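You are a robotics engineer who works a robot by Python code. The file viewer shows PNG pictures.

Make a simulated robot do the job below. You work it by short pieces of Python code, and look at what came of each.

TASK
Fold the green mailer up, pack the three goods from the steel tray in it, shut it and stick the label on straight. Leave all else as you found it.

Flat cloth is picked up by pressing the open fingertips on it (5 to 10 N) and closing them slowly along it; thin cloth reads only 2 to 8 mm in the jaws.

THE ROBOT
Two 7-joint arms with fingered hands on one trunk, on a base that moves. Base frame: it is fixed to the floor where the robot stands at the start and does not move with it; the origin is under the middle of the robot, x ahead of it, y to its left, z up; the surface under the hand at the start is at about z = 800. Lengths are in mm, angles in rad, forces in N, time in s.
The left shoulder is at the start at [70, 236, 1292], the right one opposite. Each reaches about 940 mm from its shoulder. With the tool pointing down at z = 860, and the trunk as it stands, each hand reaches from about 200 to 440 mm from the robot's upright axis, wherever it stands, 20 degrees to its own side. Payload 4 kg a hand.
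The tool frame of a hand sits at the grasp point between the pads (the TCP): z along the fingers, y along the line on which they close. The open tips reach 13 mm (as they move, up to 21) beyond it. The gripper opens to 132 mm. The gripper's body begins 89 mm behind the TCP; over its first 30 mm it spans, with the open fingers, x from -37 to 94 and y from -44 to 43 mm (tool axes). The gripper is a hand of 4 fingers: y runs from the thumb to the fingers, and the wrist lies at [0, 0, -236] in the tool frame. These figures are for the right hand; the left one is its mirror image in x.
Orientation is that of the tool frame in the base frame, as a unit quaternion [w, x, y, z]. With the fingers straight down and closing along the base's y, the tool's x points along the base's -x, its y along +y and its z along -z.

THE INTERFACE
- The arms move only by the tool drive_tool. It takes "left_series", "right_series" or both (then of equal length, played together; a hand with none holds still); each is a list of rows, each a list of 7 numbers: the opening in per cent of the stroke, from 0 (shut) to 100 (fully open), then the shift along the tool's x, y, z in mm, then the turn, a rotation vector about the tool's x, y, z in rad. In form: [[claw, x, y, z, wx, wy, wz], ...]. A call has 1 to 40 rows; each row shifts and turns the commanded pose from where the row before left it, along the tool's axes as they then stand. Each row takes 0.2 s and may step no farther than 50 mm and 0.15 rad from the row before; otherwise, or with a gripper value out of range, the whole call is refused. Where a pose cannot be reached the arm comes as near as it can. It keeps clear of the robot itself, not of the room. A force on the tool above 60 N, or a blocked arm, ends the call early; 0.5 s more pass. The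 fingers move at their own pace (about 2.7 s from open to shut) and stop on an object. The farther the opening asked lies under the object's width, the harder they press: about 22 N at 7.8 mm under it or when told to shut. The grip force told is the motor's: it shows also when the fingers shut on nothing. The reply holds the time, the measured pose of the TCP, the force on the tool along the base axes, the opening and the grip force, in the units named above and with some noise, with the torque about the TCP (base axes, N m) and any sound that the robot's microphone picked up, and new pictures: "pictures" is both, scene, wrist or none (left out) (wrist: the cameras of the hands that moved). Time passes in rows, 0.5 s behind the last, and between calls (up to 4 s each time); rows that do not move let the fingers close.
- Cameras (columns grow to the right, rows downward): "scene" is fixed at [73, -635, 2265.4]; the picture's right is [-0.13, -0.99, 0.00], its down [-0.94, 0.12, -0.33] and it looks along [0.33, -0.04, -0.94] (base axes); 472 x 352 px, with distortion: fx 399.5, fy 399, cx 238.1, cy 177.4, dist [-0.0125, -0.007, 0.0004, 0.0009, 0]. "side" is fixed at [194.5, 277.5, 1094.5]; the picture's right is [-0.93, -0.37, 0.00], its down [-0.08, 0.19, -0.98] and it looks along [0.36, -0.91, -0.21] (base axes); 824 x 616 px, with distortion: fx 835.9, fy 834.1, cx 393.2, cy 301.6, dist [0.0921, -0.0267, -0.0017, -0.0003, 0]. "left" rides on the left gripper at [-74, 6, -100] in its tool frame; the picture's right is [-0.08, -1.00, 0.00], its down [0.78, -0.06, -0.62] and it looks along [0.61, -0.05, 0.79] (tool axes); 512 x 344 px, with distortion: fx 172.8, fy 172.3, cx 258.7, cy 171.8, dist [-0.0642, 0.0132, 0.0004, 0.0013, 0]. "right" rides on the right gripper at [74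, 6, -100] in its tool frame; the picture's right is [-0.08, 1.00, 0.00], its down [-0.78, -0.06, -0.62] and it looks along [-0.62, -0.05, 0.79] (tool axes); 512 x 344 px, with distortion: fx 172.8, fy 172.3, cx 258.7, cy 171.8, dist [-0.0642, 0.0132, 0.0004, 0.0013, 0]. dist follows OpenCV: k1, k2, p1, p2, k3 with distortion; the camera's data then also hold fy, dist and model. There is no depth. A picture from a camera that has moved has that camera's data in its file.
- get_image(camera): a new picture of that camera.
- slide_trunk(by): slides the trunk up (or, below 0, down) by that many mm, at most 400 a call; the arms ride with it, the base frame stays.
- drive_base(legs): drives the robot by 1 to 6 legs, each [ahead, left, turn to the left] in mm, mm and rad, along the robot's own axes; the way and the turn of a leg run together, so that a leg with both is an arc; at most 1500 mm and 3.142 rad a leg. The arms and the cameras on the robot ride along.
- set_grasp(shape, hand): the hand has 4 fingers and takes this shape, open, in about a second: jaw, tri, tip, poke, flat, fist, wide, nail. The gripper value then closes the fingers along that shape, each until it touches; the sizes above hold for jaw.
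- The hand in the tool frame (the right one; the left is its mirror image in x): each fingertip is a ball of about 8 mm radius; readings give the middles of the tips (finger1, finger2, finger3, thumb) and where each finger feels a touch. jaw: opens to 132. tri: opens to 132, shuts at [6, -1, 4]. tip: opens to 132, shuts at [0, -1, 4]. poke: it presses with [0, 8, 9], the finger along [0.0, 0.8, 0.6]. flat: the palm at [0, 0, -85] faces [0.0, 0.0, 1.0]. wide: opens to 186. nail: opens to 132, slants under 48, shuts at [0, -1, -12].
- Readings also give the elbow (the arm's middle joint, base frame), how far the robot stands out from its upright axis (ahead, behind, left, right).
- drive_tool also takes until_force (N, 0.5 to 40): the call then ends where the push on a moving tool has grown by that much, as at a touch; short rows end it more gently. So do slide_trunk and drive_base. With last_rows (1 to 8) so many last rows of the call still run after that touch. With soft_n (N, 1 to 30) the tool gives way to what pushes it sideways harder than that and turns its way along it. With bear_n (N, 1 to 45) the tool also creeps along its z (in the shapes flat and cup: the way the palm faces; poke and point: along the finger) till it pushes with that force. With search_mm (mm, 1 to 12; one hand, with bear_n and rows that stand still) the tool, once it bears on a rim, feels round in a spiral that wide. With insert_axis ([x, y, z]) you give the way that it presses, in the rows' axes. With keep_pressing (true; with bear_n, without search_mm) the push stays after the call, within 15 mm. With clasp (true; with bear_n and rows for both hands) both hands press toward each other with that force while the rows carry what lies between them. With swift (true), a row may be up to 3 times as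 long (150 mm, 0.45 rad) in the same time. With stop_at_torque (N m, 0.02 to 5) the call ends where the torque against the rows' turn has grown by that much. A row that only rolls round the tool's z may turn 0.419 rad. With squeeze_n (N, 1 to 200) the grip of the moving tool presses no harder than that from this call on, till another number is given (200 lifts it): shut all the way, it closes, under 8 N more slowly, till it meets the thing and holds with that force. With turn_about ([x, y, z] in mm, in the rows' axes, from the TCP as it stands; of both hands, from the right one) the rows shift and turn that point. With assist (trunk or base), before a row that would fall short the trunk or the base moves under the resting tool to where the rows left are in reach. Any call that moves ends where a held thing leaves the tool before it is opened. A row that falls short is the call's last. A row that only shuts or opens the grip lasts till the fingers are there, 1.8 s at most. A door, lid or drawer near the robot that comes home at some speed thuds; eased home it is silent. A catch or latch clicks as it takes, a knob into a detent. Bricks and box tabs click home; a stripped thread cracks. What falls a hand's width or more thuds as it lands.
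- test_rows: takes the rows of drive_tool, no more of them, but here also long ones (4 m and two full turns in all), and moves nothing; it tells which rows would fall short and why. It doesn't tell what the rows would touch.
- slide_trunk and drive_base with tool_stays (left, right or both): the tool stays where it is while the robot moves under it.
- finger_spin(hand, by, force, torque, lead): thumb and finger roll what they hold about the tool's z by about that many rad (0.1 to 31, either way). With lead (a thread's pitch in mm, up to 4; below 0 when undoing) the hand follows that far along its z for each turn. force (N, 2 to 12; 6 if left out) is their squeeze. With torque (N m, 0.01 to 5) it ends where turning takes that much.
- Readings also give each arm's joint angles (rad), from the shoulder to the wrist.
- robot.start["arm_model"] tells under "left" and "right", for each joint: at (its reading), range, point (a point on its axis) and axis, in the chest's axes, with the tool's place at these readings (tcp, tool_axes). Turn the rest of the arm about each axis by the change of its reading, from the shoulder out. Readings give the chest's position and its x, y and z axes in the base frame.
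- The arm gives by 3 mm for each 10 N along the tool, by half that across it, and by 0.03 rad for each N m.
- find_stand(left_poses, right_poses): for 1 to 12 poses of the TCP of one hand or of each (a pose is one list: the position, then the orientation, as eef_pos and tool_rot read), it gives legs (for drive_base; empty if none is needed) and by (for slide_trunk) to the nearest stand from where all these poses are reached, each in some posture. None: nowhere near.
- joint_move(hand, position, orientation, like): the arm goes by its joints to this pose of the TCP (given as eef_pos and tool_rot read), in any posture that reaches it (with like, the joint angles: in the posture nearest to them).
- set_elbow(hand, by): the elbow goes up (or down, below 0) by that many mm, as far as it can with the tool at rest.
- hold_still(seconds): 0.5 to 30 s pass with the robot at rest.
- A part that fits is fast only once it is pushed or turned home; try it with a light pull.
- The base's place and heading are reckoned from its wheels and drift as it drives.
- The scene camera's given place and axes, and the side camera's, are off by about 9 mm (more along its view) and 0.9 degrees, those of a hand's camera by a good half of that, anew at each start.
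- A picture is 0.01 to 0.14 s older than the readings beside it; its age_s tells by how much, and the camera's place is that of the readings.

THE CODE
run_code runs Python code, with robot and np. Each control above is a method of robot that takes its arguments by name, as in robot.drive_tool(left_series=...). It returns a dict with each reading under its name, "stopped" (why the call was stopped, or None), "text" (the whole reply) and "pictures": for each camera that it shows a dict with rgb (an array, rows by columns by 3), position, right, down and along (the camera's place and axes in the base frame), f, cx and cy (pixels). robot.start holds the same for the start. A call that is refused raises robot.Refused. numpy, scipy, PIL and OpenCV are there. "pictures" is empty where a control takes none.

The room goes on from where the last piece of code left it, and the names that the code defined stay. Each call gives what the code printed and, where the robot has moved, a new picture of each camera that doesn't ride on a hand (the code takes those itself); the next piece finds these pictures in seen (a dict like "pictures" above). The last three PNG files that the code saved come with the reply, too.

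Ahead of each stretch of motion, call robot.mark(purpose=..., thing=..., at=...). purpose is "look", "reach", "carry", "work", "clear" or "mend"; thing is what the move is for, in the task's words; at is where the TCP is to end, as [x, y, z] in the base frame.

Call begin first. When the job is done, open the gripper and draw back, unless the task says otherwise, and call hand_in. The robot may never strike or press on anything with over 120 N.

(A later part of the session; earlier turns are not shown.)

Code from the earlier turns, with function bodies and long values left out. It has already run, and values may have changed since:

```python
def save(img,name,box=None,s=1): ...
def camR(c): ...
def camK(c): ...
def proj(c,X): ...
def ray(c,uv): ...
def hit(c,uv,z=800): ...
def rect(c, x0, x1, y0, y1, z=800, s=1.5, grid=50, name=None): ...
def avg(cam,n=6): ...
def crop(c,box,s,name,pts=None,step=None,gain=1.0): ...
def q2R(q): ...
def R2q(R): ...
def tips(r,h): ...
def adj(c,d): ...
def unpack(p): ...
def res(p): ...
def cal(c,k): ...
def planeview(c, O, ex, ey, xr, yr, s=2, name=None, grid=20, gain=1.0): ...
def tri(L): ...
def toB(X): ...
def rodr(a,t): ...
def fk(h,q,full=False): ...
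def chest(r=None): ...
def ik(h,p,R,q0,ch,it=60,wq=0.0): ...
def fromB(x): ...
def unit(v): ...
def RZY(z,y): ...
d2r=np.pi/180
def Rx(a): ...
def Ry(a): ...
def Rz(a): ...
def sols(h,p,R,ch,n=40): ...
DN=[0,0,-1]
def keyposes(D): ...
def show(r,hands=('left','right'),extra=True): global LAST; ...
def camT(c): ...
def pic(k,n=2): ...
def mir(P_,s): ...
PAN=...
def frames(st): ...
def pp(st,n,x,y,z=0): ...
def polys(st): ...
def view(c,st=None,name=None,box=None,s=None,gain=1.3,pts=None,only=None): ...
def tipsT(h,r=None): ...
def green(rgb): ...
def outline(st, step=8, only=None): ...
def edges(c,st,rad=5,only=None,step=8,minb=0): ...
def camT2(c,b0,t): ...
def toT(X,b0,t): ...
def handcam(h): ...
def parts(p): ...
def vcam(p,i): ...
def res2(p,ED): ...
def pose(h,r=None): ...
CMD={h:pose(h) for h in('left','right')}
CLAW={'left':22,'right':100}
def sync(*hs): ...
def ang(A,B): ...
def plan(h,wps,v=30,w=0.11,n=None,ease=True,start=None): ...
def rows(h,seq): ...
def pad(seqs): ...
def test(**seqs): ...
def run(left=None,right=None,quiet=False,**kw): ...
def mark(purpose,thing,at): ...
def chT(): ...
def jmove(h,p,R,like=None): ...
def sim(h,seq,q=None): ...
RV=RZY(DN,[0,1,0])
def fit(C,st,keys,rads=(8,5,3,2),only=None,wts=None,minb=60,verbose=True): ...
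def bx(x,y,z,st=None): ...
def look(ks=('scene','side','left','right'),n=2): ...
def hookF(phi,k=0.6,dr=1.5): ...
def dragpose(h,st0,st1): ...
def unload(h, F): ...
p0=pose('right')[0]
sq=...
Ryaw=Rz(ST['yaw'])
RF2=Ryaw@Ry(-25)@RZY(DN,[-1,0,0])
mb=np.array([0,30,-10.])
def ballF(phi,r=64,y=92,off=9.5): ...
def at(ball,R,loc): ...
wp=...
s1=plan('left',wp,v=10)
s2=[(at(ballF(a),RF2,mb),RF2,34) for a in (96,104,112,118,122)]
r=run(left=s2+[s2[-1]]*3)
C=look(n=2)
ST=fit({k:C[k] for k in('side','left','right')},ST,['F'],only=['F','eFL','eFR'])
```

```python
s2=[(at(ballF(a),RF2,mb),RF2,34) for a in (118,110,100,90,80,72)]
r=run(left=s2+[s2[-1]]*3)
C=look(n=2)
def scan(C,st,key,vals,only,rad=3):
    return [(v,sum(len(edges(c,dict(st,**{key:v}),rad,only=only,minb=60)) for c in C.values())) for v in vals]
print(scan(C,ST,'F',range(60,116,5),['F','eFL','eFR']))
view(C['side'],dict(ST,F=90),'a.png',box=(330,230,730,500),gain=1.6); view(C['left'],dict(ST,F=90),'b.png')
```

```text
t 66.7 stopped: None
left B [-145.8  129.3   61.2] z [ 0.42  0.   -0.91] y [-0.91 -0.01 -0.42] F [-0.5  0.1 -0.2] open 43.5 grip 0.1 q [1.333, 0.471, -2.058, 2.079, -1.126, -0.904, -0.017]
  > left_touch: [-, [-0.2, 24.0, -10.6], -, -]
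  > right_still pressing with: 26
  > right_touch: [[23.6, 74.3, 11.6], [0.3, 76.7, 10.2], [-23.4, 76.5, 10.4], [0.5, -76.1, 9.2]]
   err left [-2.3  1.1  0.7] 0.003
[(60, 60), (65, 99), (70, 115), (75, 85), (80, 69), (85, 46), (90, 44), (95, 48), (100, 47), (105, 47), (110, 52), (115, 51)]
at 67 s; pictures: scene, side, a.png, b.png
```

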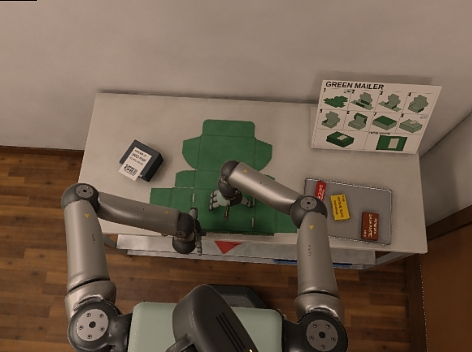

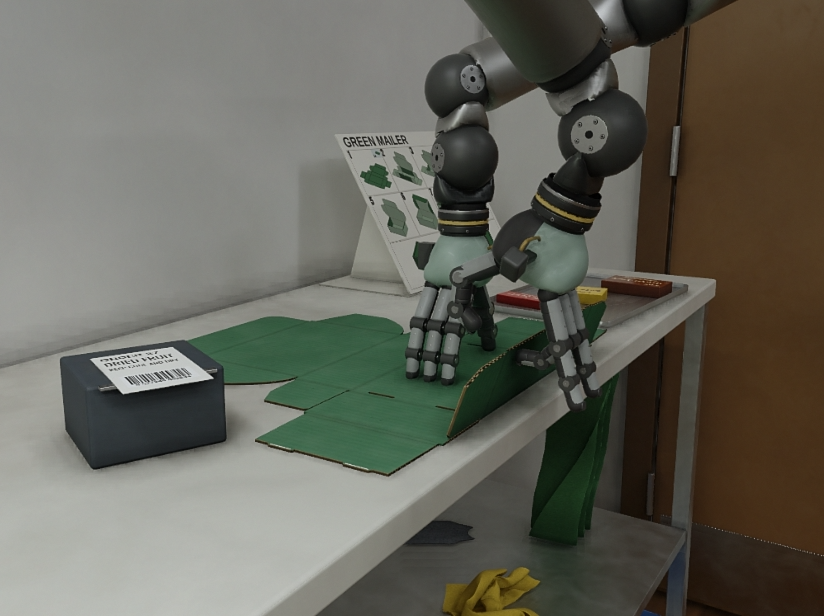

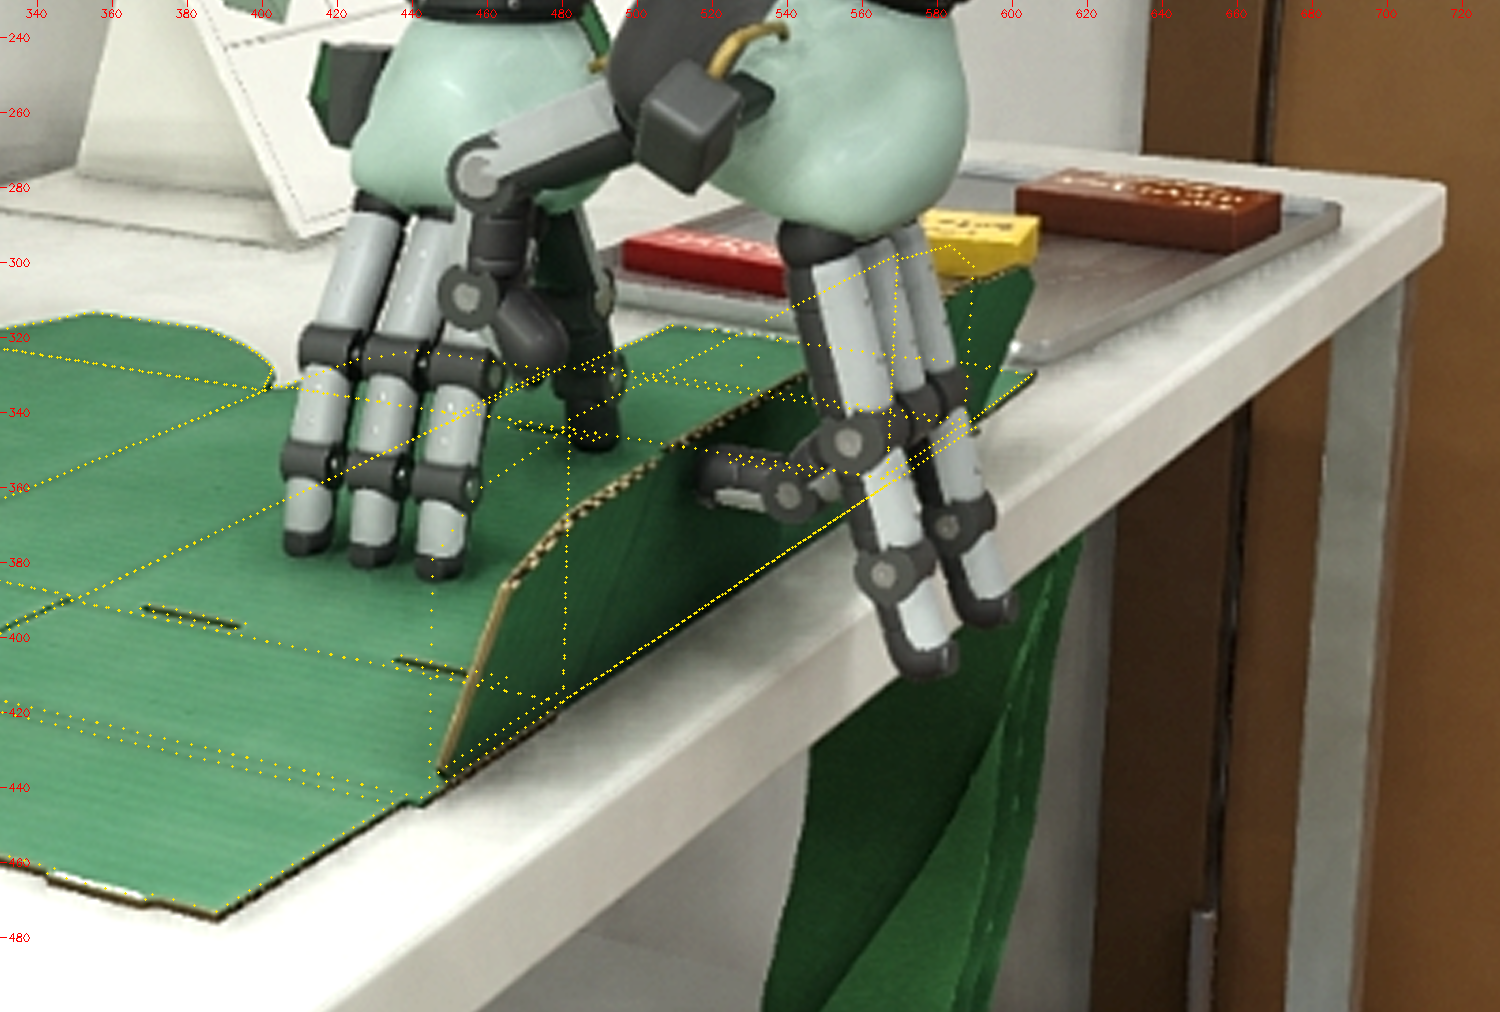

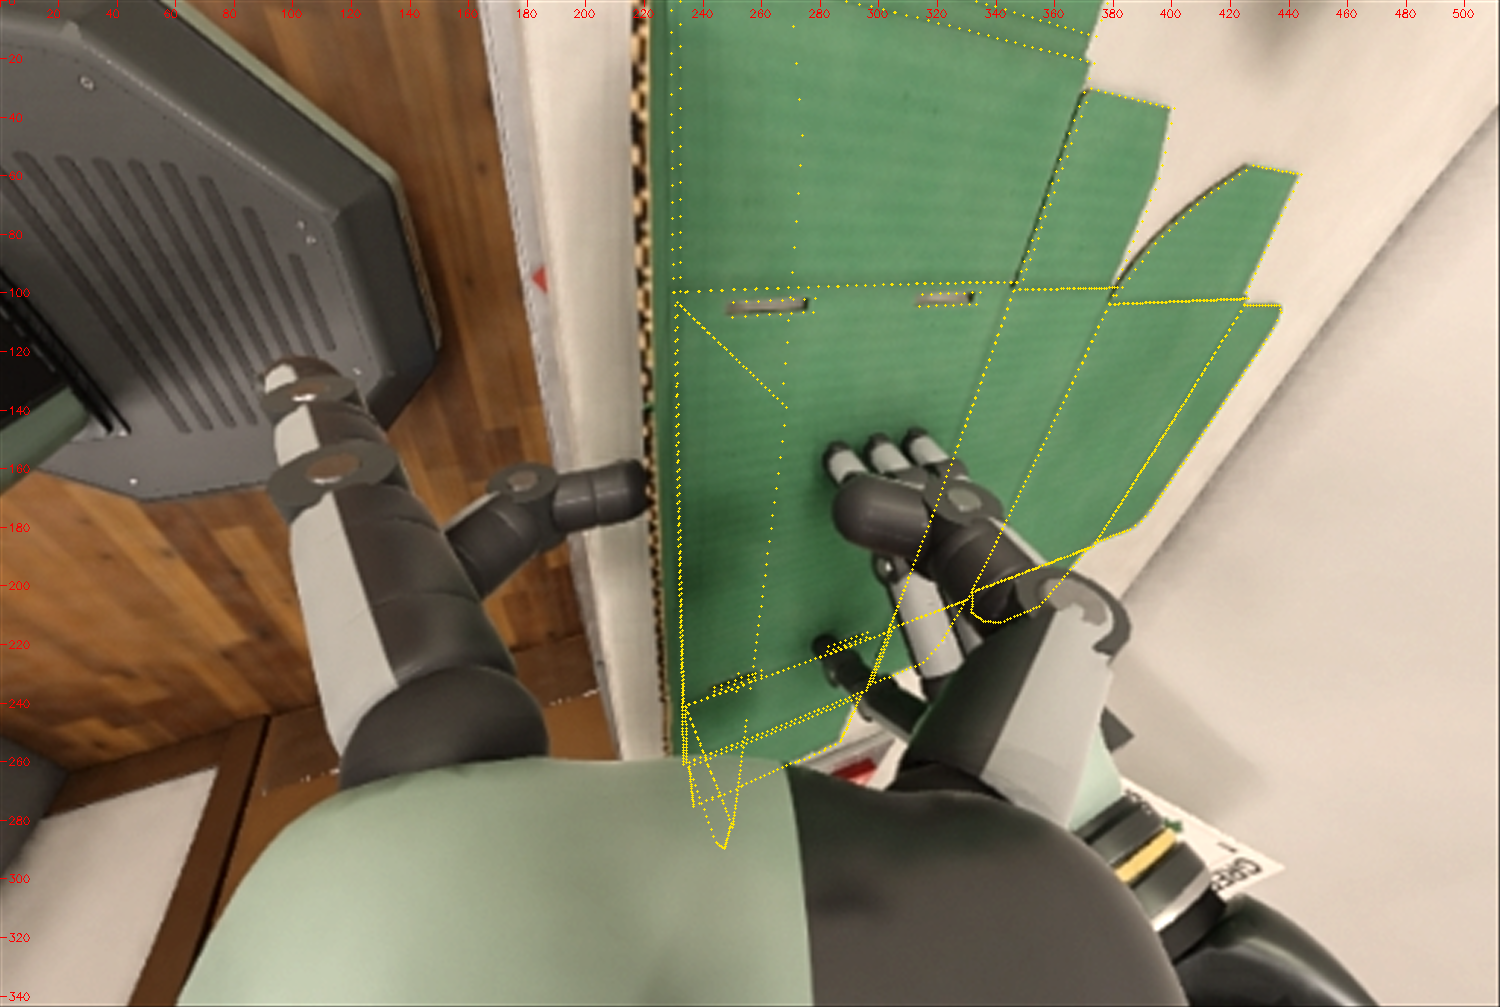

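```python
def RF(t): return Ryaw@Ry(-t)@RZY(DN,[-1,0,0])
def pF(a):
    t=np.interp(a,[100,145],[25,12]); return (at(ballF(a),RF(t),mb),RF(t),34)
s2=[pF(a) for a in (78,88,99,110,120,129,136,141,145)]
test(left=s2)
mark('work','green mailer front wall',s2[-1][0])
r=run(left=s2+[s2[-1]]*4)
C=look(('side','left'),1); st=fit(C,dict(ST,F=142),['F'],only=['F','eFL','eFR'],rads=(5,3))
r=robot.hold_still(seconds=2); show(r,('left',),False)
r=robot.hold_still(seconds=2); show(r,('left',),False)
view(C['side'],st,'a.png',box=(330,230,730,500),gain=1.6); view(C['left'],st,'b.png')
```

```text
9 rows: every row is in reach
t 69.7 stopped: None
left B [-73.6 127.   42.6] z [ 0.2  -0.   -0.98] y [-0.98 -0.01 -0.2 ] F [-9.3  0.6  8.4] open 44.2 grip 0.0 q [1.374, 0.45, -1.977, 1.717, -1.03, -0.433, -0.356]
  > left_touch: [-, [-1.4, 27.5, -3.0], -, -]
  > right_still pressing with: 26
  > right_touch: [[22.4, 73.9, 10.9], [-0.4, 76.5, 10.8], [-23.1, 75.5, 10.3], [0.2, -76.6, 10.8]]
   err left [-5.9 -1.7  2.7] 0.013
{'F': 136.6} {'side': 36, 'left': 29} med 0.74
t 71.7 stopped: None
left B [-74.  126.1  42.4] z [ 0.2  -0.   -0.98] y [-0.98 -0.   -0.2 ] F [-11.1   1.    8.7] open 43.1 grip 0.1 q [1.372, 0.45, -1.979, 1.717, -1.03, -0.433, -0.356]
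t 73.7 stopped: None
left B [-73.7 127.1  41.8] z [ 0.19 -0.   -0.98] y [-0.98 -0.01 -0.19] F [-11.3   1.1   8. ] open 43.1 grip 0.1 q [1.372, 0.45, -1.977, 1.716, -1.031, -0.431, -0.353]
at 74 s; pictures: scene, side, a.png, b.png
```

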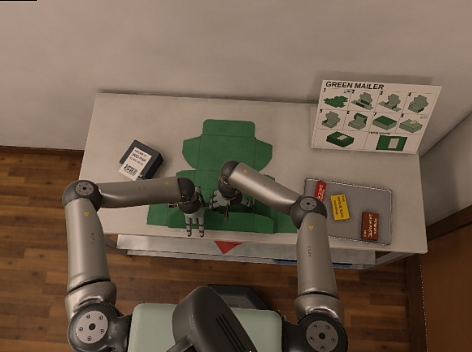

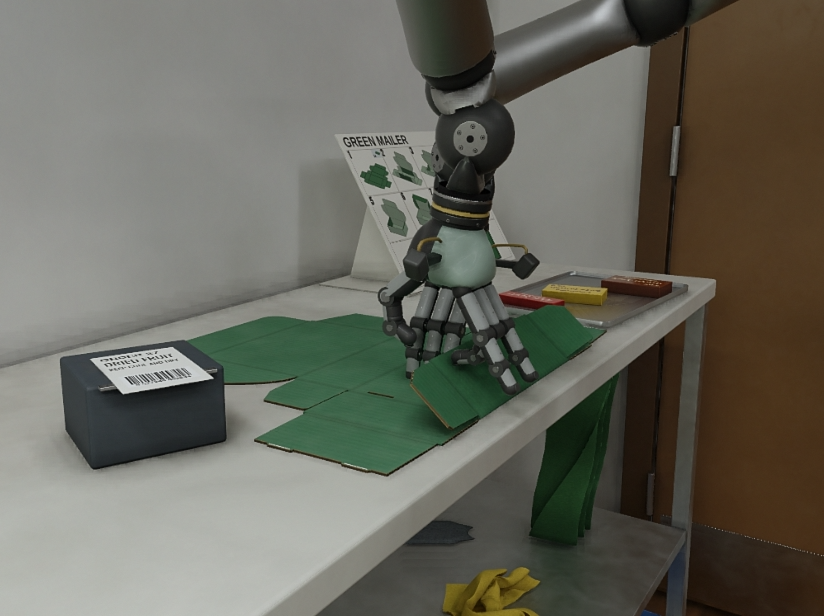

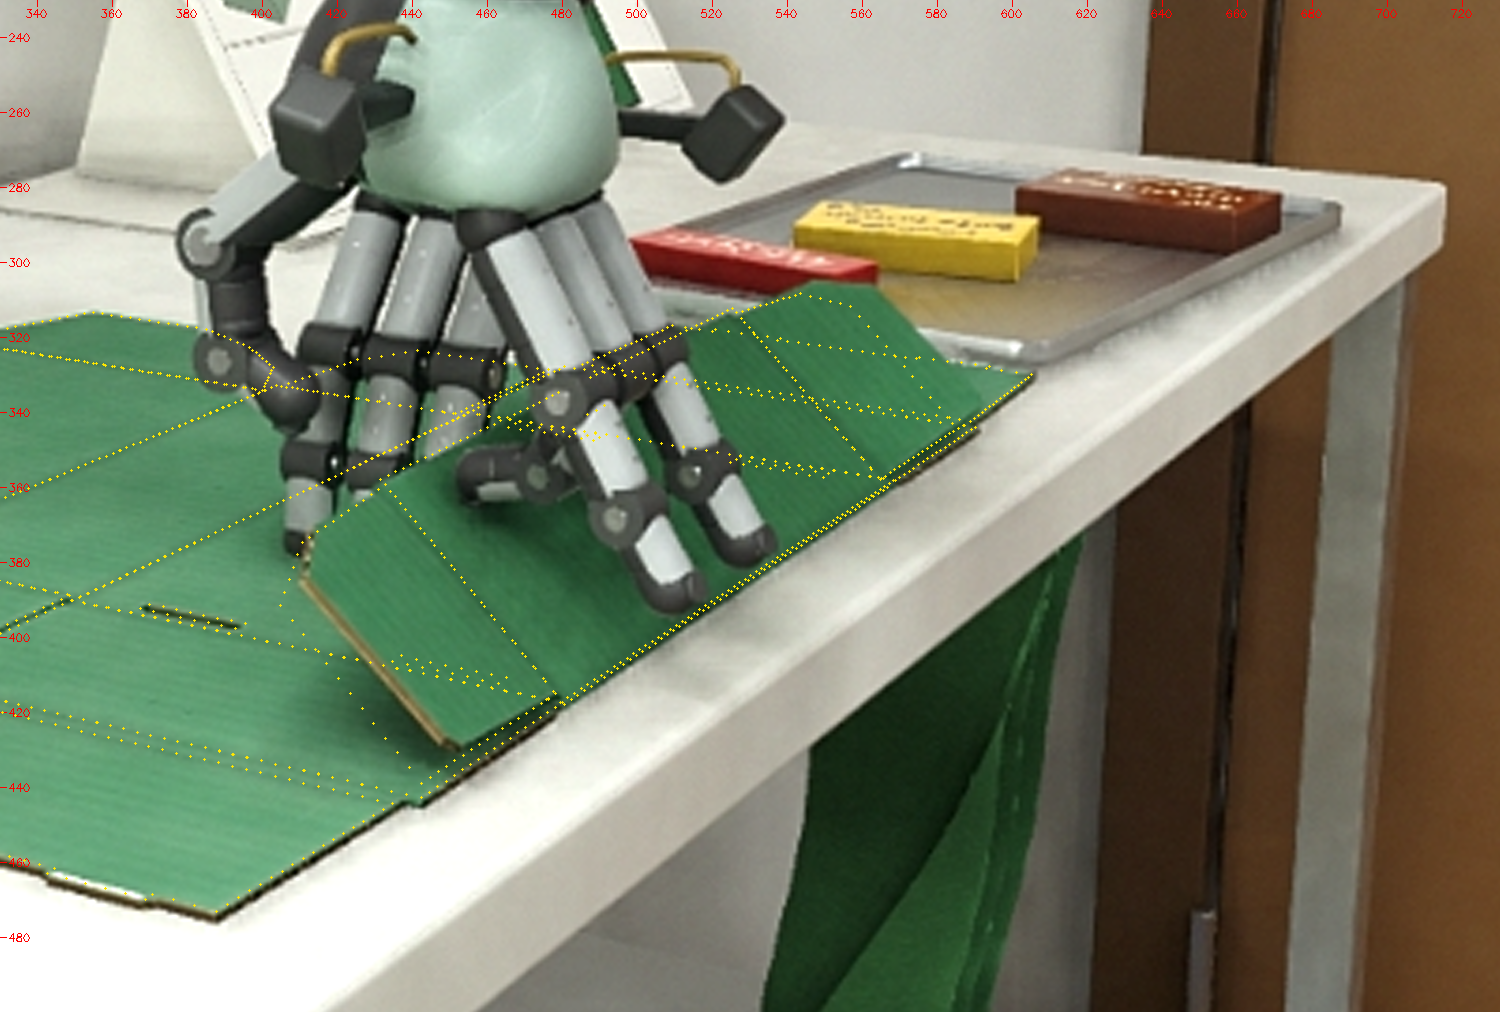

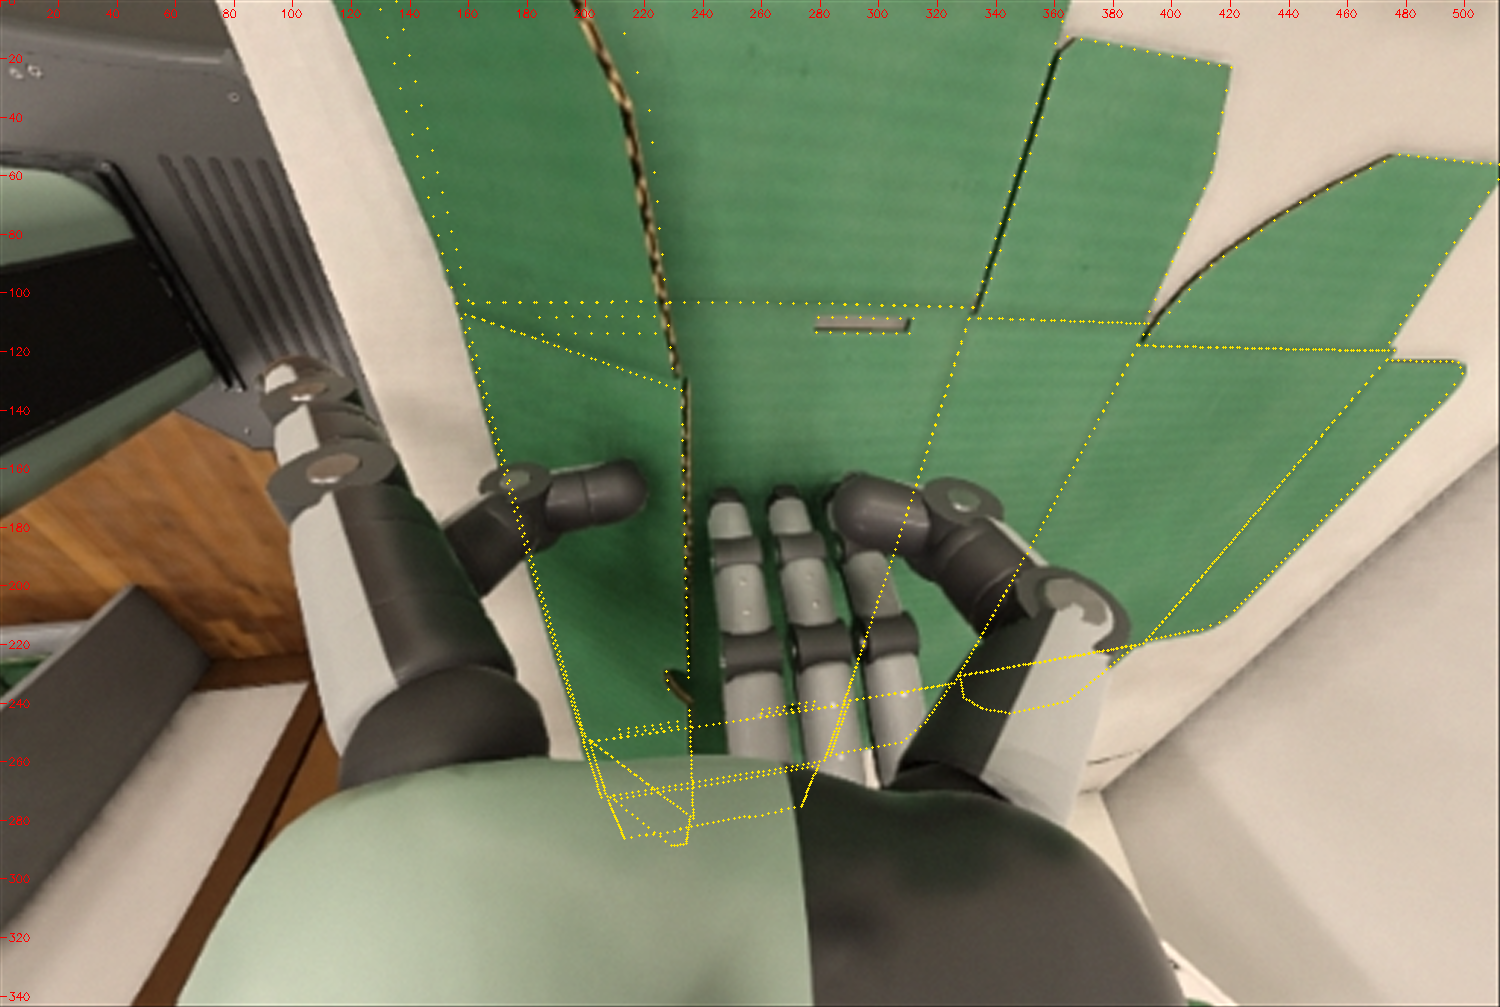

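```python
s2=[pF(a) for a in (140,132,122,110,98,88,80,74)]
r=run(left=s2+[s2[-1]]*4)
C=look(('side','left'),2)
print(scan(C,ST,'F',range(66,100,4),['F','eFL','eFR']))
view(C['side'],dict(ST,F=80),'a.png',box=(330,230,730,500),gain=1.6); view(C['left'],dict(ST,F=80),'b.png')
```

```text
t 76.4 stopped: None
left B [-142.5  128.6   62.8] z [ 0.42 -0.   -0.91] y [-0.91 -0.01 -0.42] F [-0.3  0.  -0. ] open 43.1 grip 0.0 q [1.349, 0.476, -2.061, 2.082, -1.114, -0.888, -0.028]
  > right_still pressing with: 26
  > right_touch: [[23.9, 75.0, 10.5], [-0.7, 77.4, 11.3], [-23.2, 76.9, 10.9], [0.0, -75.7, 10.4]]
   err left [-1.1  0.3  1.3] 0.007
[(66, 59), (70, 70), (74, 88), (78, 61), (82, 57), (86, 41), (90, 47), (94, 43), (98, 49)]
at 76 s; pictures: scene, side, a.png, b.png
```

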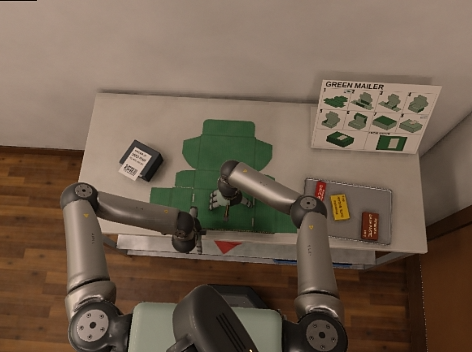

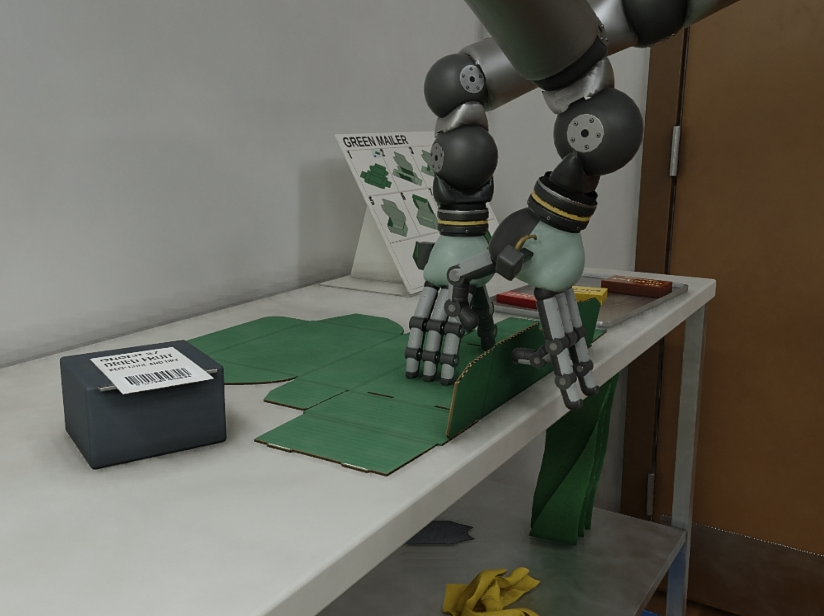

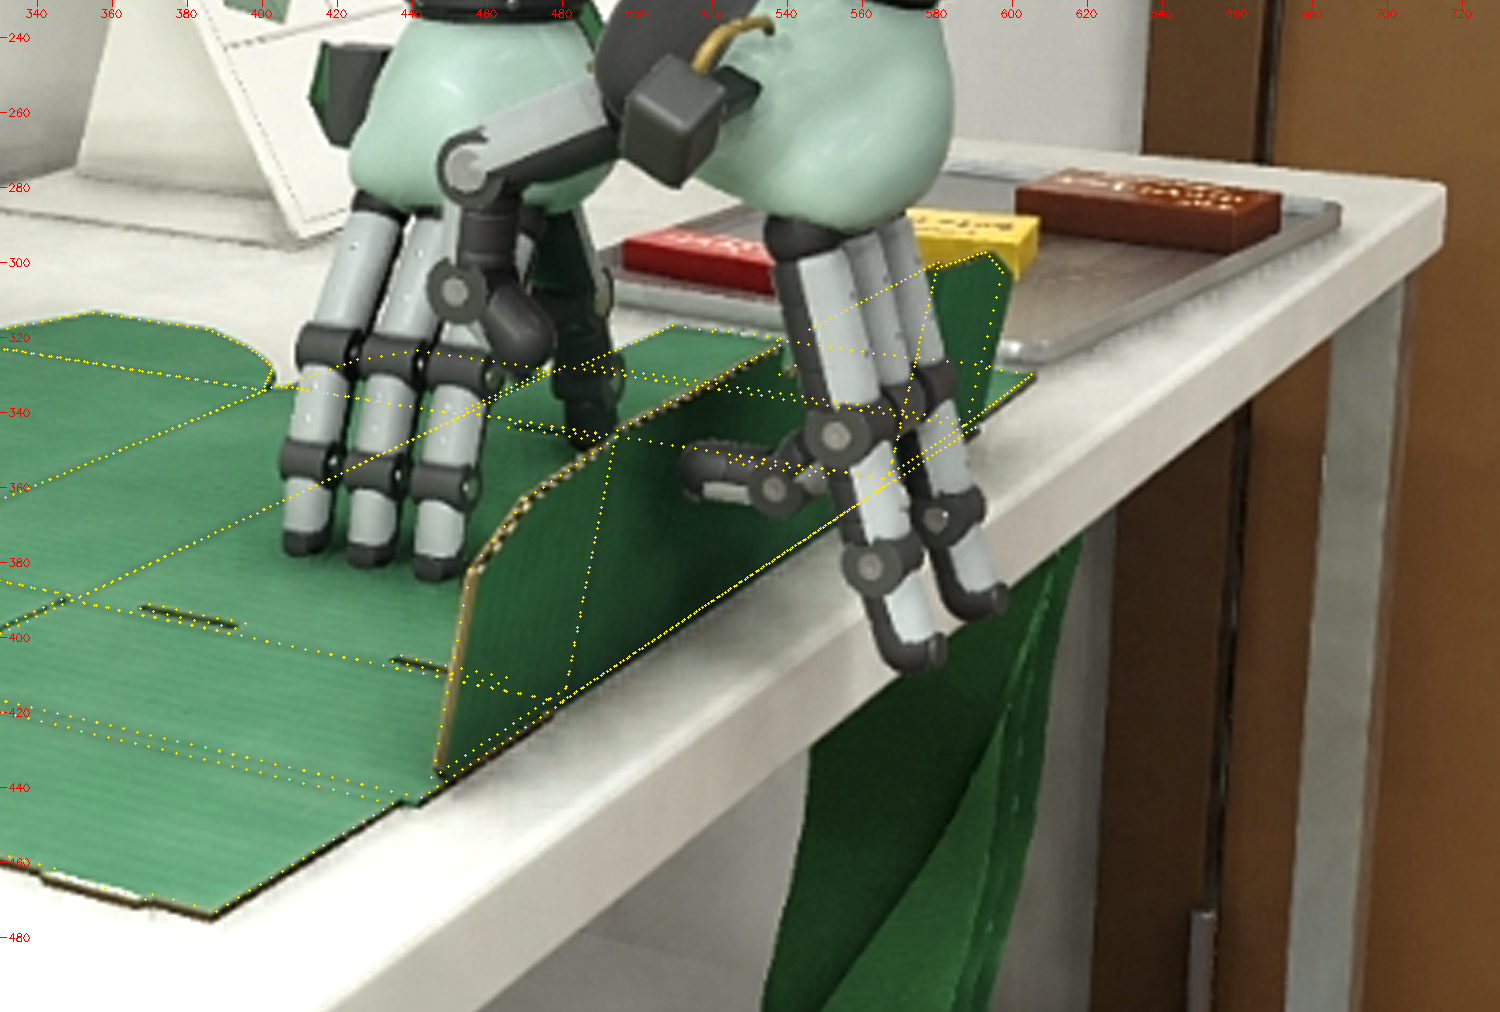

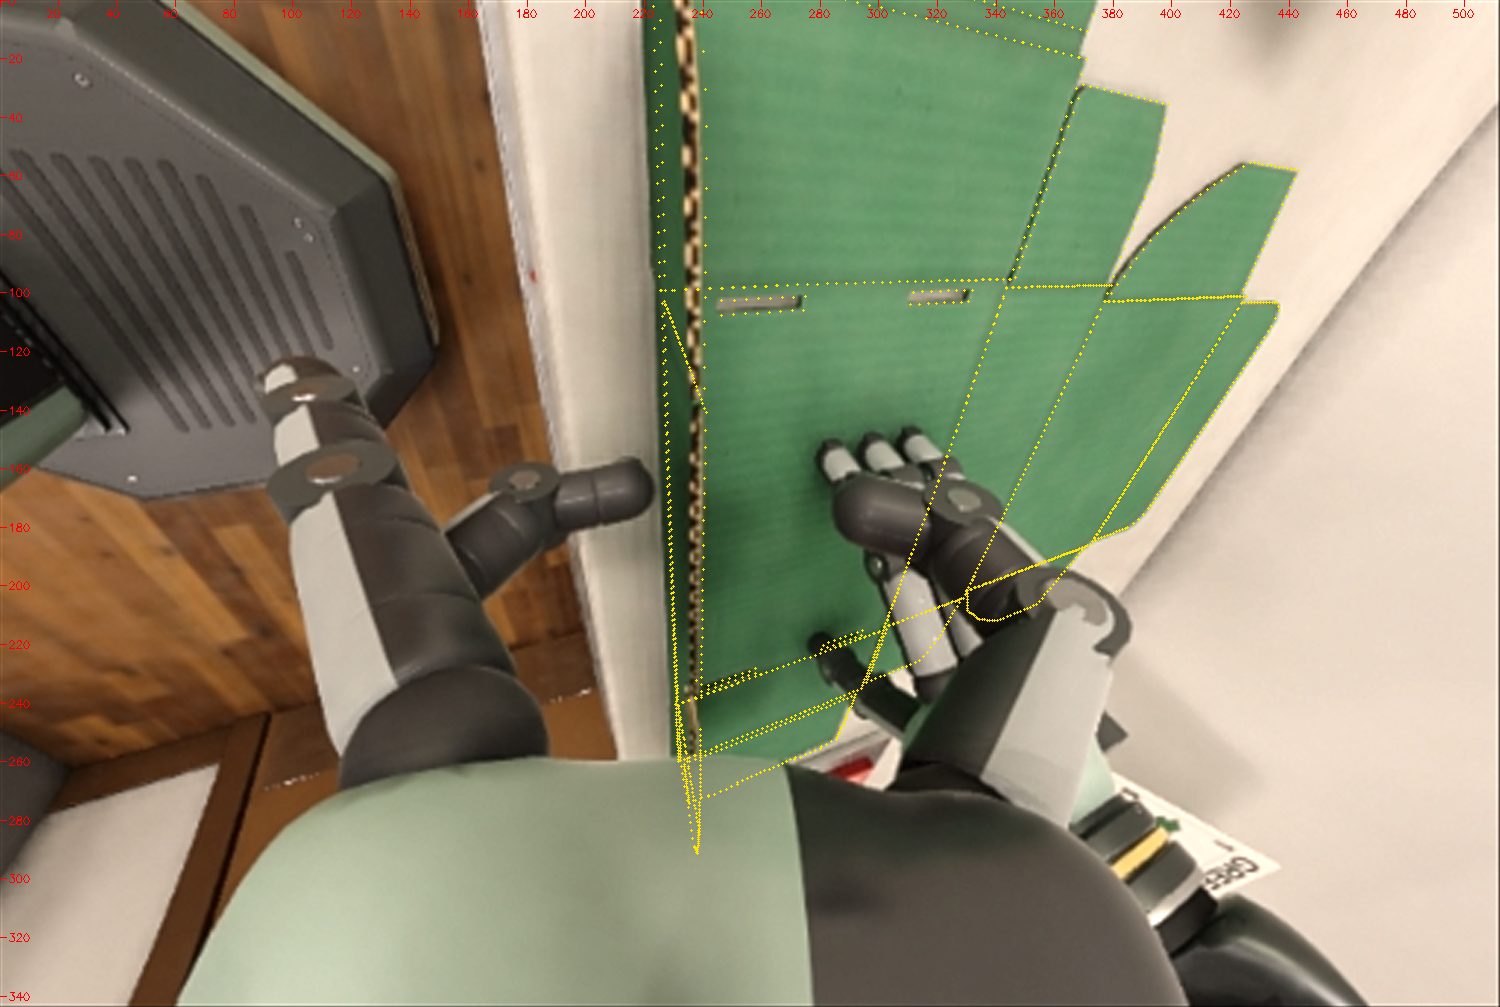

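```python
ST['F']=79.5
TG={'x':-134,'y':50,'yaw':0,'F':79.5}
def RB(phi,inc=28,yaw=0): # right hand pointing left, rolled with the back wall
    R0=RZY([0,np.cos(inc*d2r),-np.sin(inc*d2r)],[0,0,1]); return Rz(yaw)@rodr(R0[:,2],-phi*d2r)@R0
def thumb(cl): return np.array([0,-(10+0.655*cl),4.])
def ballB(a,r=135,y=-148,off=10,st=TG):
    a*=d2r; return bx(78.5+r*np.cos(a)+off*np.sin(a),y,-1+r*np.sin(a)-off*np.cos(a),st)
cp,cR=chT(); print(cp)
for tz in (0,-60,-120):
  for yaw in(0,-12):
    ch=(cp+[0,0,tz],cR); s=sols('right',at(ballB(9),RB(0,28,yaw),thumb(45)),RB(0,28,yaw),ch,10)
    if not s: print(tz,yaw,None); continue
    q=s[0][1]; print(tz,yaw,q,round(s[0][0],2))
    for a,ro,inc in((30,20,25),(60,45,20),(100,80,10),(137,125,10)):
        R=RB(ro,inc,yaw*(1-a/137)); q,ep,er=ik('right',at(ballB(a),R,thumb(45 if a<110 else 0)),R,q,ch); print('     ',a,q,round(ep),round(er,2),(ch[0]+cR@fk('right',q,True)[2][3]).round())
```

```text
[-566.54   10.66  553.13]
0 0 [ 0.95 -0.04  1.18  0.28  0.34 -1.53 -2.46] 0.25
      30 [ 0.83 -0.25  1.    0.8   0.6  -1.89 -2.98] 0 0.0 [-233. -159.  336.]
      60 [ 0.81 -0.38  1.27  1.05  0.01 -1.99 -2.98] 50 0.03 [-251. -118.  330.]
      100 [ 0.82 -0.38  1.78  0.93 -0.88 -1.99 -2.98] 136 0.13 [-260. -119.  321.]
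      137 [ 0.66  0.1   1.8   0.05 -1.45 -1.99 -2.98] 92 0.27 [-294. -286.  279.]
0 -12 [ 1.02  0.51 -1.73  0.82 -0.21  0.81  0.85] 0.79
      30 [ 1.1   0.66 -1.81  1.09 -0.11  0.77  0.59] 0 0.0 [-239. -409.  416.]
      60 [ 1.17  0.85 -1.92  1.4   0.03  0.74  0.2 ] 0 0.0 [-267. -460.  447.]
      100 [ 1.11  0.97 -2.07  1.57  0.32  0.82 -0.43] 0 0.0 [-306. -490.  443.]
      137 [ 1.09  0.89 -2.28  1.5   0.54  0.85 -1.19] 0 0.0 [-294. -473.  426.]
-60 0 [ 1.15  0.45 -1.69  0.71 -0.62  1.    0.53] 0.67
      30 [ 1.16  0.65 -1.62  1.05 -0.57  0.89  0.29] 0 0.0 [-226. -405.  376.]
      60 [ 1.14  0.89 -1.6   1.43 -0.43  0.82 -0.01] 0 0.0 [-275. -469.  392.]
      100 [ 0.99  1.09 -1.67  1.7  -0.13  0.84 -0.59] 0 0.0 [-340. -514.  389.]
      137 [ 0.98  1.09 -1.86  1.71  0.04  0.83 -1.42] 0 0.0 [-345. -514.  383.]
-60 -12 [ 1.01  0.63 -1.44  1.03 -0.55  0.66  0.67] 0.92
      30 [ 1.05  0.76 -1.49  1.25 -0.48  0.67  0.41] 0 0.0 [-257. -435.  362.]
      60 [ 1.05  0.95 -1.52  1.54 -0.35  0.67  0.06] 0 0.0 [-297. -483.  383.]
      100 [ 0.94  1.12 -1.63  1.75 -0.09  0.78 -0.57] 0 0.0 [-350. -518.  387.]
      137 [ 0.96  1.09 -1.83  1.71  0.02  0.83 -1.43] 0 0.0 [-347. -514.  381.]
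-120 0 [ 1.3   0.6  -1.86  1.01 -0.35  0.94  0.86] 0.71
      30 [ 1.38  0.74 -1.9   1.26 -0.25  0.89  0.62] 0 0.0 [-227. -432.  373.]
      60 [ 1.45  0.94 -1.96  1.57 -0.13  0.82  0.27] 0 0.0 [-271. -483.  397.]
      100 [ 1.4   1.14 -2.09  1.84  0.11  0.81 -0.37] 0 0.0 [-330. -524.  391.]
      137 [ 1.39  1.13 -2.28  1.87  0.25  0.78 -1.25] 0 0.0 [-331. -523.  384.]
-120 -12 [ 1.13  0.73 -1.53  1.22 -0.48  0.62  0.83] 0.98
      30 [ 1.19  0.84 -1.58  1.4  -0.42  0.64  0.56] 0 0.0 [-259. -457.  341.]
      60 [ 1.22  1.02 -1.62  1.66 -0.31  0.65  0.2 ] 0 0.0 [-299. -499.  362.]
      100 [ 1.12  1.2  -1.73  1.88 -0.07  0.74 -0.46] 0 0.0 [-358. -533.  364.]
      137 [ 1.12  1.19 -1.9   1.87  0.    0.78 -1.35] 0 0.0 [-358. -532.  358.]
at 76 s; pictures: none, as the robot has not moved
```

```python
from scipy.optimize import brentq
from matplotlib.path import Path as MPath
```

```text
Traceback (most recent call last):
  File "code38", line 3, in <module>
    from matplotlib.path import Path as MPath
ModuleNotFoundError: No module named 'matplotlib'
at 76 s; pictures: none, as the robot has not moved
```

```python
from scipy.optimize import brentq
from functools import lru_cache
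@lru_cache(None)
def finger2d(ty,tz=5.0,root=(36,-95)):
    L=(52.5,34,22); d=np.array([ty-root[0],tz-root[1]])
    def chain(f):
        a=np.array([0,-.62*f,-1.62*f]); return np.cumsum([[L[i]*np.sin(a[i]),L[i]*np.cos(a[i])] for i in range(3)],0)
    f=0 if np.linalg.norm(d)>=108.4 else brentq(lambda f:np.linalg.norm(chain(f)[-1])-np.linalg.norm(d),0,2)
    c=chain(f); t=np.arctan2(d[0],d[1])-np.arctan2(c[-1,0],c[-1,1]); Rm=np.array([[np.cos(t),np.sin(t)],[-np.sin(t),np.cos(t)]])
    return np.r_[[root],c@Rm.T+root]
def handS(h,cl):
    S_=[]; sx=1 if h=='right' else -1; cl=round(cl)
    for nm,x,sg,ty,tz,r0 in(('f1',23*sx,1,8+.66*cl,5.,8),('f2',0,1,8+.66*cl,5.,8),('f3',-23*sx,1,8+.66*cl,5.,8),('th',0,-1,10+.655*cl,4.,9)):
        J=finger2d(float(ty),tz)
        S_.append((nm+'tip',(x,sg*J[3,0],J[3,1]),r0))
        for i,n in((2,3),(1,4),(0,5)):
            for t in np.arange(n)/n: q=J[i]+(J[i+1]-J[i])*t; S_.append((nm+'dmp'[2-i],(x,sg*q[0],q[1]),10 if i<2 else 9))
    for x in(-20,0,20):
        for y in(-26,0,26):
            for z in(-104,-124): S_.append(('palm',(x,y,z),19))
    S_+=[('wrist',(0,0,-150),38),('wrist',(0,0,-180),36),('j6',(0,0,-236),48),('cam',(79*sx,6,-103),19),('cam',(52*sx,6,-105),8),('box',(-42*sx,0,-105),13),('box',(-42*sx,0,-122),13)]
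    return [s[0] for s in S_],np.array([s[1] for s in S_],float),np.array([s[2] for s in S_],float)
def polydist(Q,poly):
    P_=np.array(poly,float); a=P_; b=np.roll(P_,-1,0); ab=b-a
    t=np.clip(((Q[:,None,:2]-a)*ab).sum(2)/(ab*ab).sum(1),0,1); d=np.linalg.norm(Q[:,None,:2]-(a+t[...,None]*ab),axis=2).min(1)
    x,y=Q[:,0:1],Q[:,1:2]; cond=((a[:,1]>y)!=(b[:,1]>y))&(x<(b[:,0]-a[:,0])*(y-a[:,1])/(b[:,1]-a[:,1]+1e-12)+a[:,0]); d[cond.sum(1)%2==1]=0
    return d
OBST={'table':([(-185,-722),(-185,608),(412,608),(412,-722)],-32,-2),'tray':([(77,-272),(52,-610),(-163,-590),(-136,-256)],-2,26),'disp':([(25,330),(115,286),(170,385),(75,432)],-2,86),'card':([(205,-290),(205,-715),(400,-715),(400,-290)],-2,260),'wall':([(425,-900),(425,900),(600,900),(600,-900)],-100,1500)}
def clear(h,p,R,cl,st,other=None,lim=8):
    nm,Q,rad=handS(h,cl); W=np.asarray(p)+Q@R.T; out={}; Fr=frames(st)
    def add(o,d):
        for i in np.where(d<lim)[0]:
            k=nm[i]+'-'+o; out[k]=min(out.get(k,99),round(float(d[i]),1))
    for n,v in PAN.items():
        Rn,t=Fr[n]; L=(W-t)@Rn; add(n,np.hypot(polydist(L,v[3]),L[:,2]+1)-1-rad)
    for n,(poly,z0,z1) in OBST.items(): add(n,np.hypot(polydist(W,poly),np.maximum(0,np.maximum(z0-W[:,2],W[:,2]-z1)))-rad)
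    if other is not None:
        h2='left' if h=='right' else 'right'; n2,Q2,r2=handS(h2,other[2]); W2=np.asarray(other[0])+Q2@other[1].T
        add('HAND',(np.linalg.norm(W[:,None]-W2,axis=2)-r2).min(1)-rad)
    return out
def lifted(h,st=TG):
    # front hinge h above the table, tuck edge on the table, hinge kept over the same spot
    a=np.degrees(np.arcsin(h/457.5)); s=dict(st,pitch=a); s['z']=h-78.5*np.sin(a*d2r); s['x']=st['x']-78.5+78.5*np.cos(a*d2r); return s
SL=lifted(135); print(SL, pp(SL,'dR',210,-165),pp(SL,'tuck',379,0))
for inc in(22,28,34):
  for yaw in(-6,-12):
    R=RB(0,inc,yaw); b=pp(SL,'dR',212,-146); b[2]=11
    print(inc,yaw,clear('right',at(b,R,thumb(45)),R,45,SL))
print(finger2d(8.),finger2d(38.))
```

```text
{'x': np.float64(-137.49545252521457), 'y': 50, 'yaw': 0, 'F': 79.5, 'pitch': np.float64(17.162452548121863), 'z': np.float64(111.8360655737705)} [  63.15 -115.     49.87] [224.63  50.     0.  ]
22 -6 {'thtip-table': 4.0, 'thd-table': -3.5, 'thm-table': -1.7}
22 -12 {'cam-eBR': 2.7, 'thtip-table': 4.0, 'thd-table': -3.5, 'thm-table': -1.7}
28 -6 {'thtip-table': 4.0, 'thd-table': -1.3, 'thm-table': 1.3}
28 -12 {'cam-eBR': 4.9, 'thtip-table': 4.0, 'thd-table': -1.3, 'thm-table': 1.3}
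34 -6 {'thtip-table': 4.0, 'thd-table': 0.9, 'thm-table': 4.4}
34 -12 {'thtip-table': 4.0, 'thd-table': 0.9, 'thm-table': 4.4}
[[ 36.   -95.  ]
 [ 34.63 -42.52]
 [ 23.83 -10.28]
 [  8.     5.  ]] [[ 36.   -95.  ]
 [ 54.06 -45.71]
 [ 52.26 -11.75]
 [ 38.     5.  ]]
at 76 s; pictures: none, as the robot has not moved
```

```python
def check(h,seq,st,other=None,lim=5,skip=()):
    out={}
    for i,(p_,R_,c_) in enumerate(seq):
        s=st[i] if isinstance(st,list) else st; o=None if other is None else (other[min(i,len(other)-1)] if isinstance(other,list) else other)
        for k,v in clear(h,p_,R_,c_,s,o,lim).items():
            if any(x in k for x in skip): continue
            if v<out.get(k,(99,0))[0]: out[k]=(v,i)
    print(h,'clearances',dict(sorted(out.items(),key=lambda t:t[1][0])[:14])); return out
mark('reach','green mailer front wall',pp(ST,'F',-130,0,-1))
r=robot.set_grasp(shape='jaw',hand='left'); show(r); CLAW['left']=100; sync('left')
unload('right',[0,0,20]); p0=pose('right')[0]
RW=RB(0,30,-8); pW=at([72,-185,42],RW,thumb(48))
sR=plan('right',[(p0+[0,0,14],None,100,14),([-5,-65,75],RZY([0,.45,-.9],[0,1,0]),80),(pW,RW,48)],v=24)
RP=Rz(ST['yaw'])@Ry(-10)@RZY(DN,[-1,0,0]); pP=pp(ST,'F',-130,0,-1)
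sL=plan('left',[(pP+[0,40,4],None,70,12),(pP,RP,35,10)])
sL=[(CMD['left'][0],CMD['left'][1],100)]*4+sL
check('right',sR,ST,sL); check('left',sL,ST,sR); test(left=sL,right=sR)
```

```text
t 77.3 stopped: None
left B [-142.6  128.4   62.9] z [ 0.42 -0.   -0.91] y [-0.91 -0.01 -0.42] F [-1.2 -0.2 -0.2] open 128.1 grip 0.0 q [1.349, 0.476, -2.061, 2.082, -1.112, -0.888, -0.028]
right B [-47.    8.5   9.1] z [ 0.    0.01 -1.  ] y [-0.    1.    0.01] F [-0.5 -2.2 26.7] open 131.5 grip 0.1 q [1.196, 0.101, -1.733, 1.129, -1.223, -0.251, 1.023]
  > right_still pressing with: 26
  > right_touch: [[23.0, 73.7, 10.4], [0.0, 74.7, 10.7], [-23.6, 77.1, 10.9], [-0.2, -76.2, 10.7]]
right clearances {'thtip-base': (-6.5, 0), 'f1tip-base': (-5.6, 0), 'f2tip-base': (-5.6, 0), 'f3tip-base': (-5.5, 0), 'thtip-table': (-4.5, 0), 'f1tip-table': (-3.6, 0), 'f2tip-table': (-3.6, 0), 'f3tip-table': (-3.5, 0), 'f1d-base': (0.7, 0), 'f2d-base': (0.8, 0), 'f3d-base': (0.8, 0), 'thd-base': (0.9, 0), 'f1d-table': (2.7, 0), 'f2d-table': (2.8, 0)}
left clearances {}
15 rows: every row is in reach
at 77 s; pictures: scene, side
```

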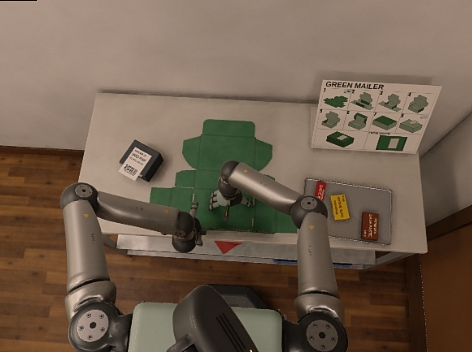

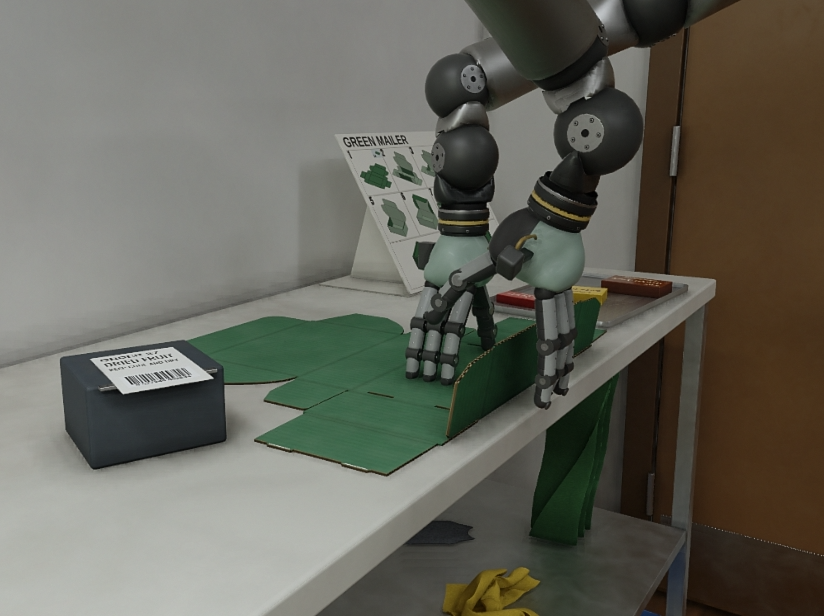

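```python
o=check('right',sR[3:],ST,sL[3:])
if min([v[0] for v in o.values()]+[9])>1:
    mark('reach','green mailer front wall',pP)
    run(left=sL,right=sR)
    e=pP-pose('left')[0]; sync('left','right')
    r=run(left=[(pP,RP,20),(pP,RP,10),(pP,RP,0),(pP,RP,0),(pP,RP,0)],squeeze_n=14)
C=look(n=1); ST=fit({k:C[k] for k in('side','scene')},ST,['x','y','yaw'],rads=(4,2),only=['lid','tuck','dL','dR','iL','iR','eBL','eBR'])
view(C['side'],ST,'a.png',box=(230,200,730,500),gain=1.6); view(C['right'],ST,'b.png')
```

```text
right clearances {}
t 81.6 stopped: None
left B [-152.6   36.5   47.2] z [ 0.17  0.   -0.98] y [-0.98 -0.01 -0.17] F [-0.   1.6  0.7] open 45.7 grip 0.0 q [1.286, 0.236, -1.901, 1.812, -1.25, -0.541, -0.007]
right B [  72.1 -166.9   81.7] z [ 0.11  0.85 -0.51] y [0.08 0.51 0.86] F [ 0.1  0.1 -0.4] open 62.4 grip 0.0 q [1.049, 0.611, -1.485, 0.77, -0.785, 0.853, 0.389]
   err left [ 2.4  0.5 -2.4] 0.004
   err right [-2.3  1.   1.8] 0.02
t 84.4 stopped: None
left B [-155.    35.    50.1] z [ 0.17  0.01 -0.98] y [-0.98 -0.   -0.17] F [-0.2 -0.2  0. ] open 0.0 grip 13.7 q [1.29, 0.234, -1.899, 1.822, -1.257, -0.539, -0.002]
  > left_touch: [[-23.1, 0.7, 5.1], [-0.2, 0.3, 4.4], [23.2, -0.9, 5.1], [0.2, -3.3, 3.5]]
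   err left [ 0.  -1.1  0.5] 0.006
{'x': -64.8, 'y': 36.9, 'yaw': 0.1} {'side': 149, 'scene': 163} med 0.17
at 84 s; pictures: scene, side, a.png, b.png
```

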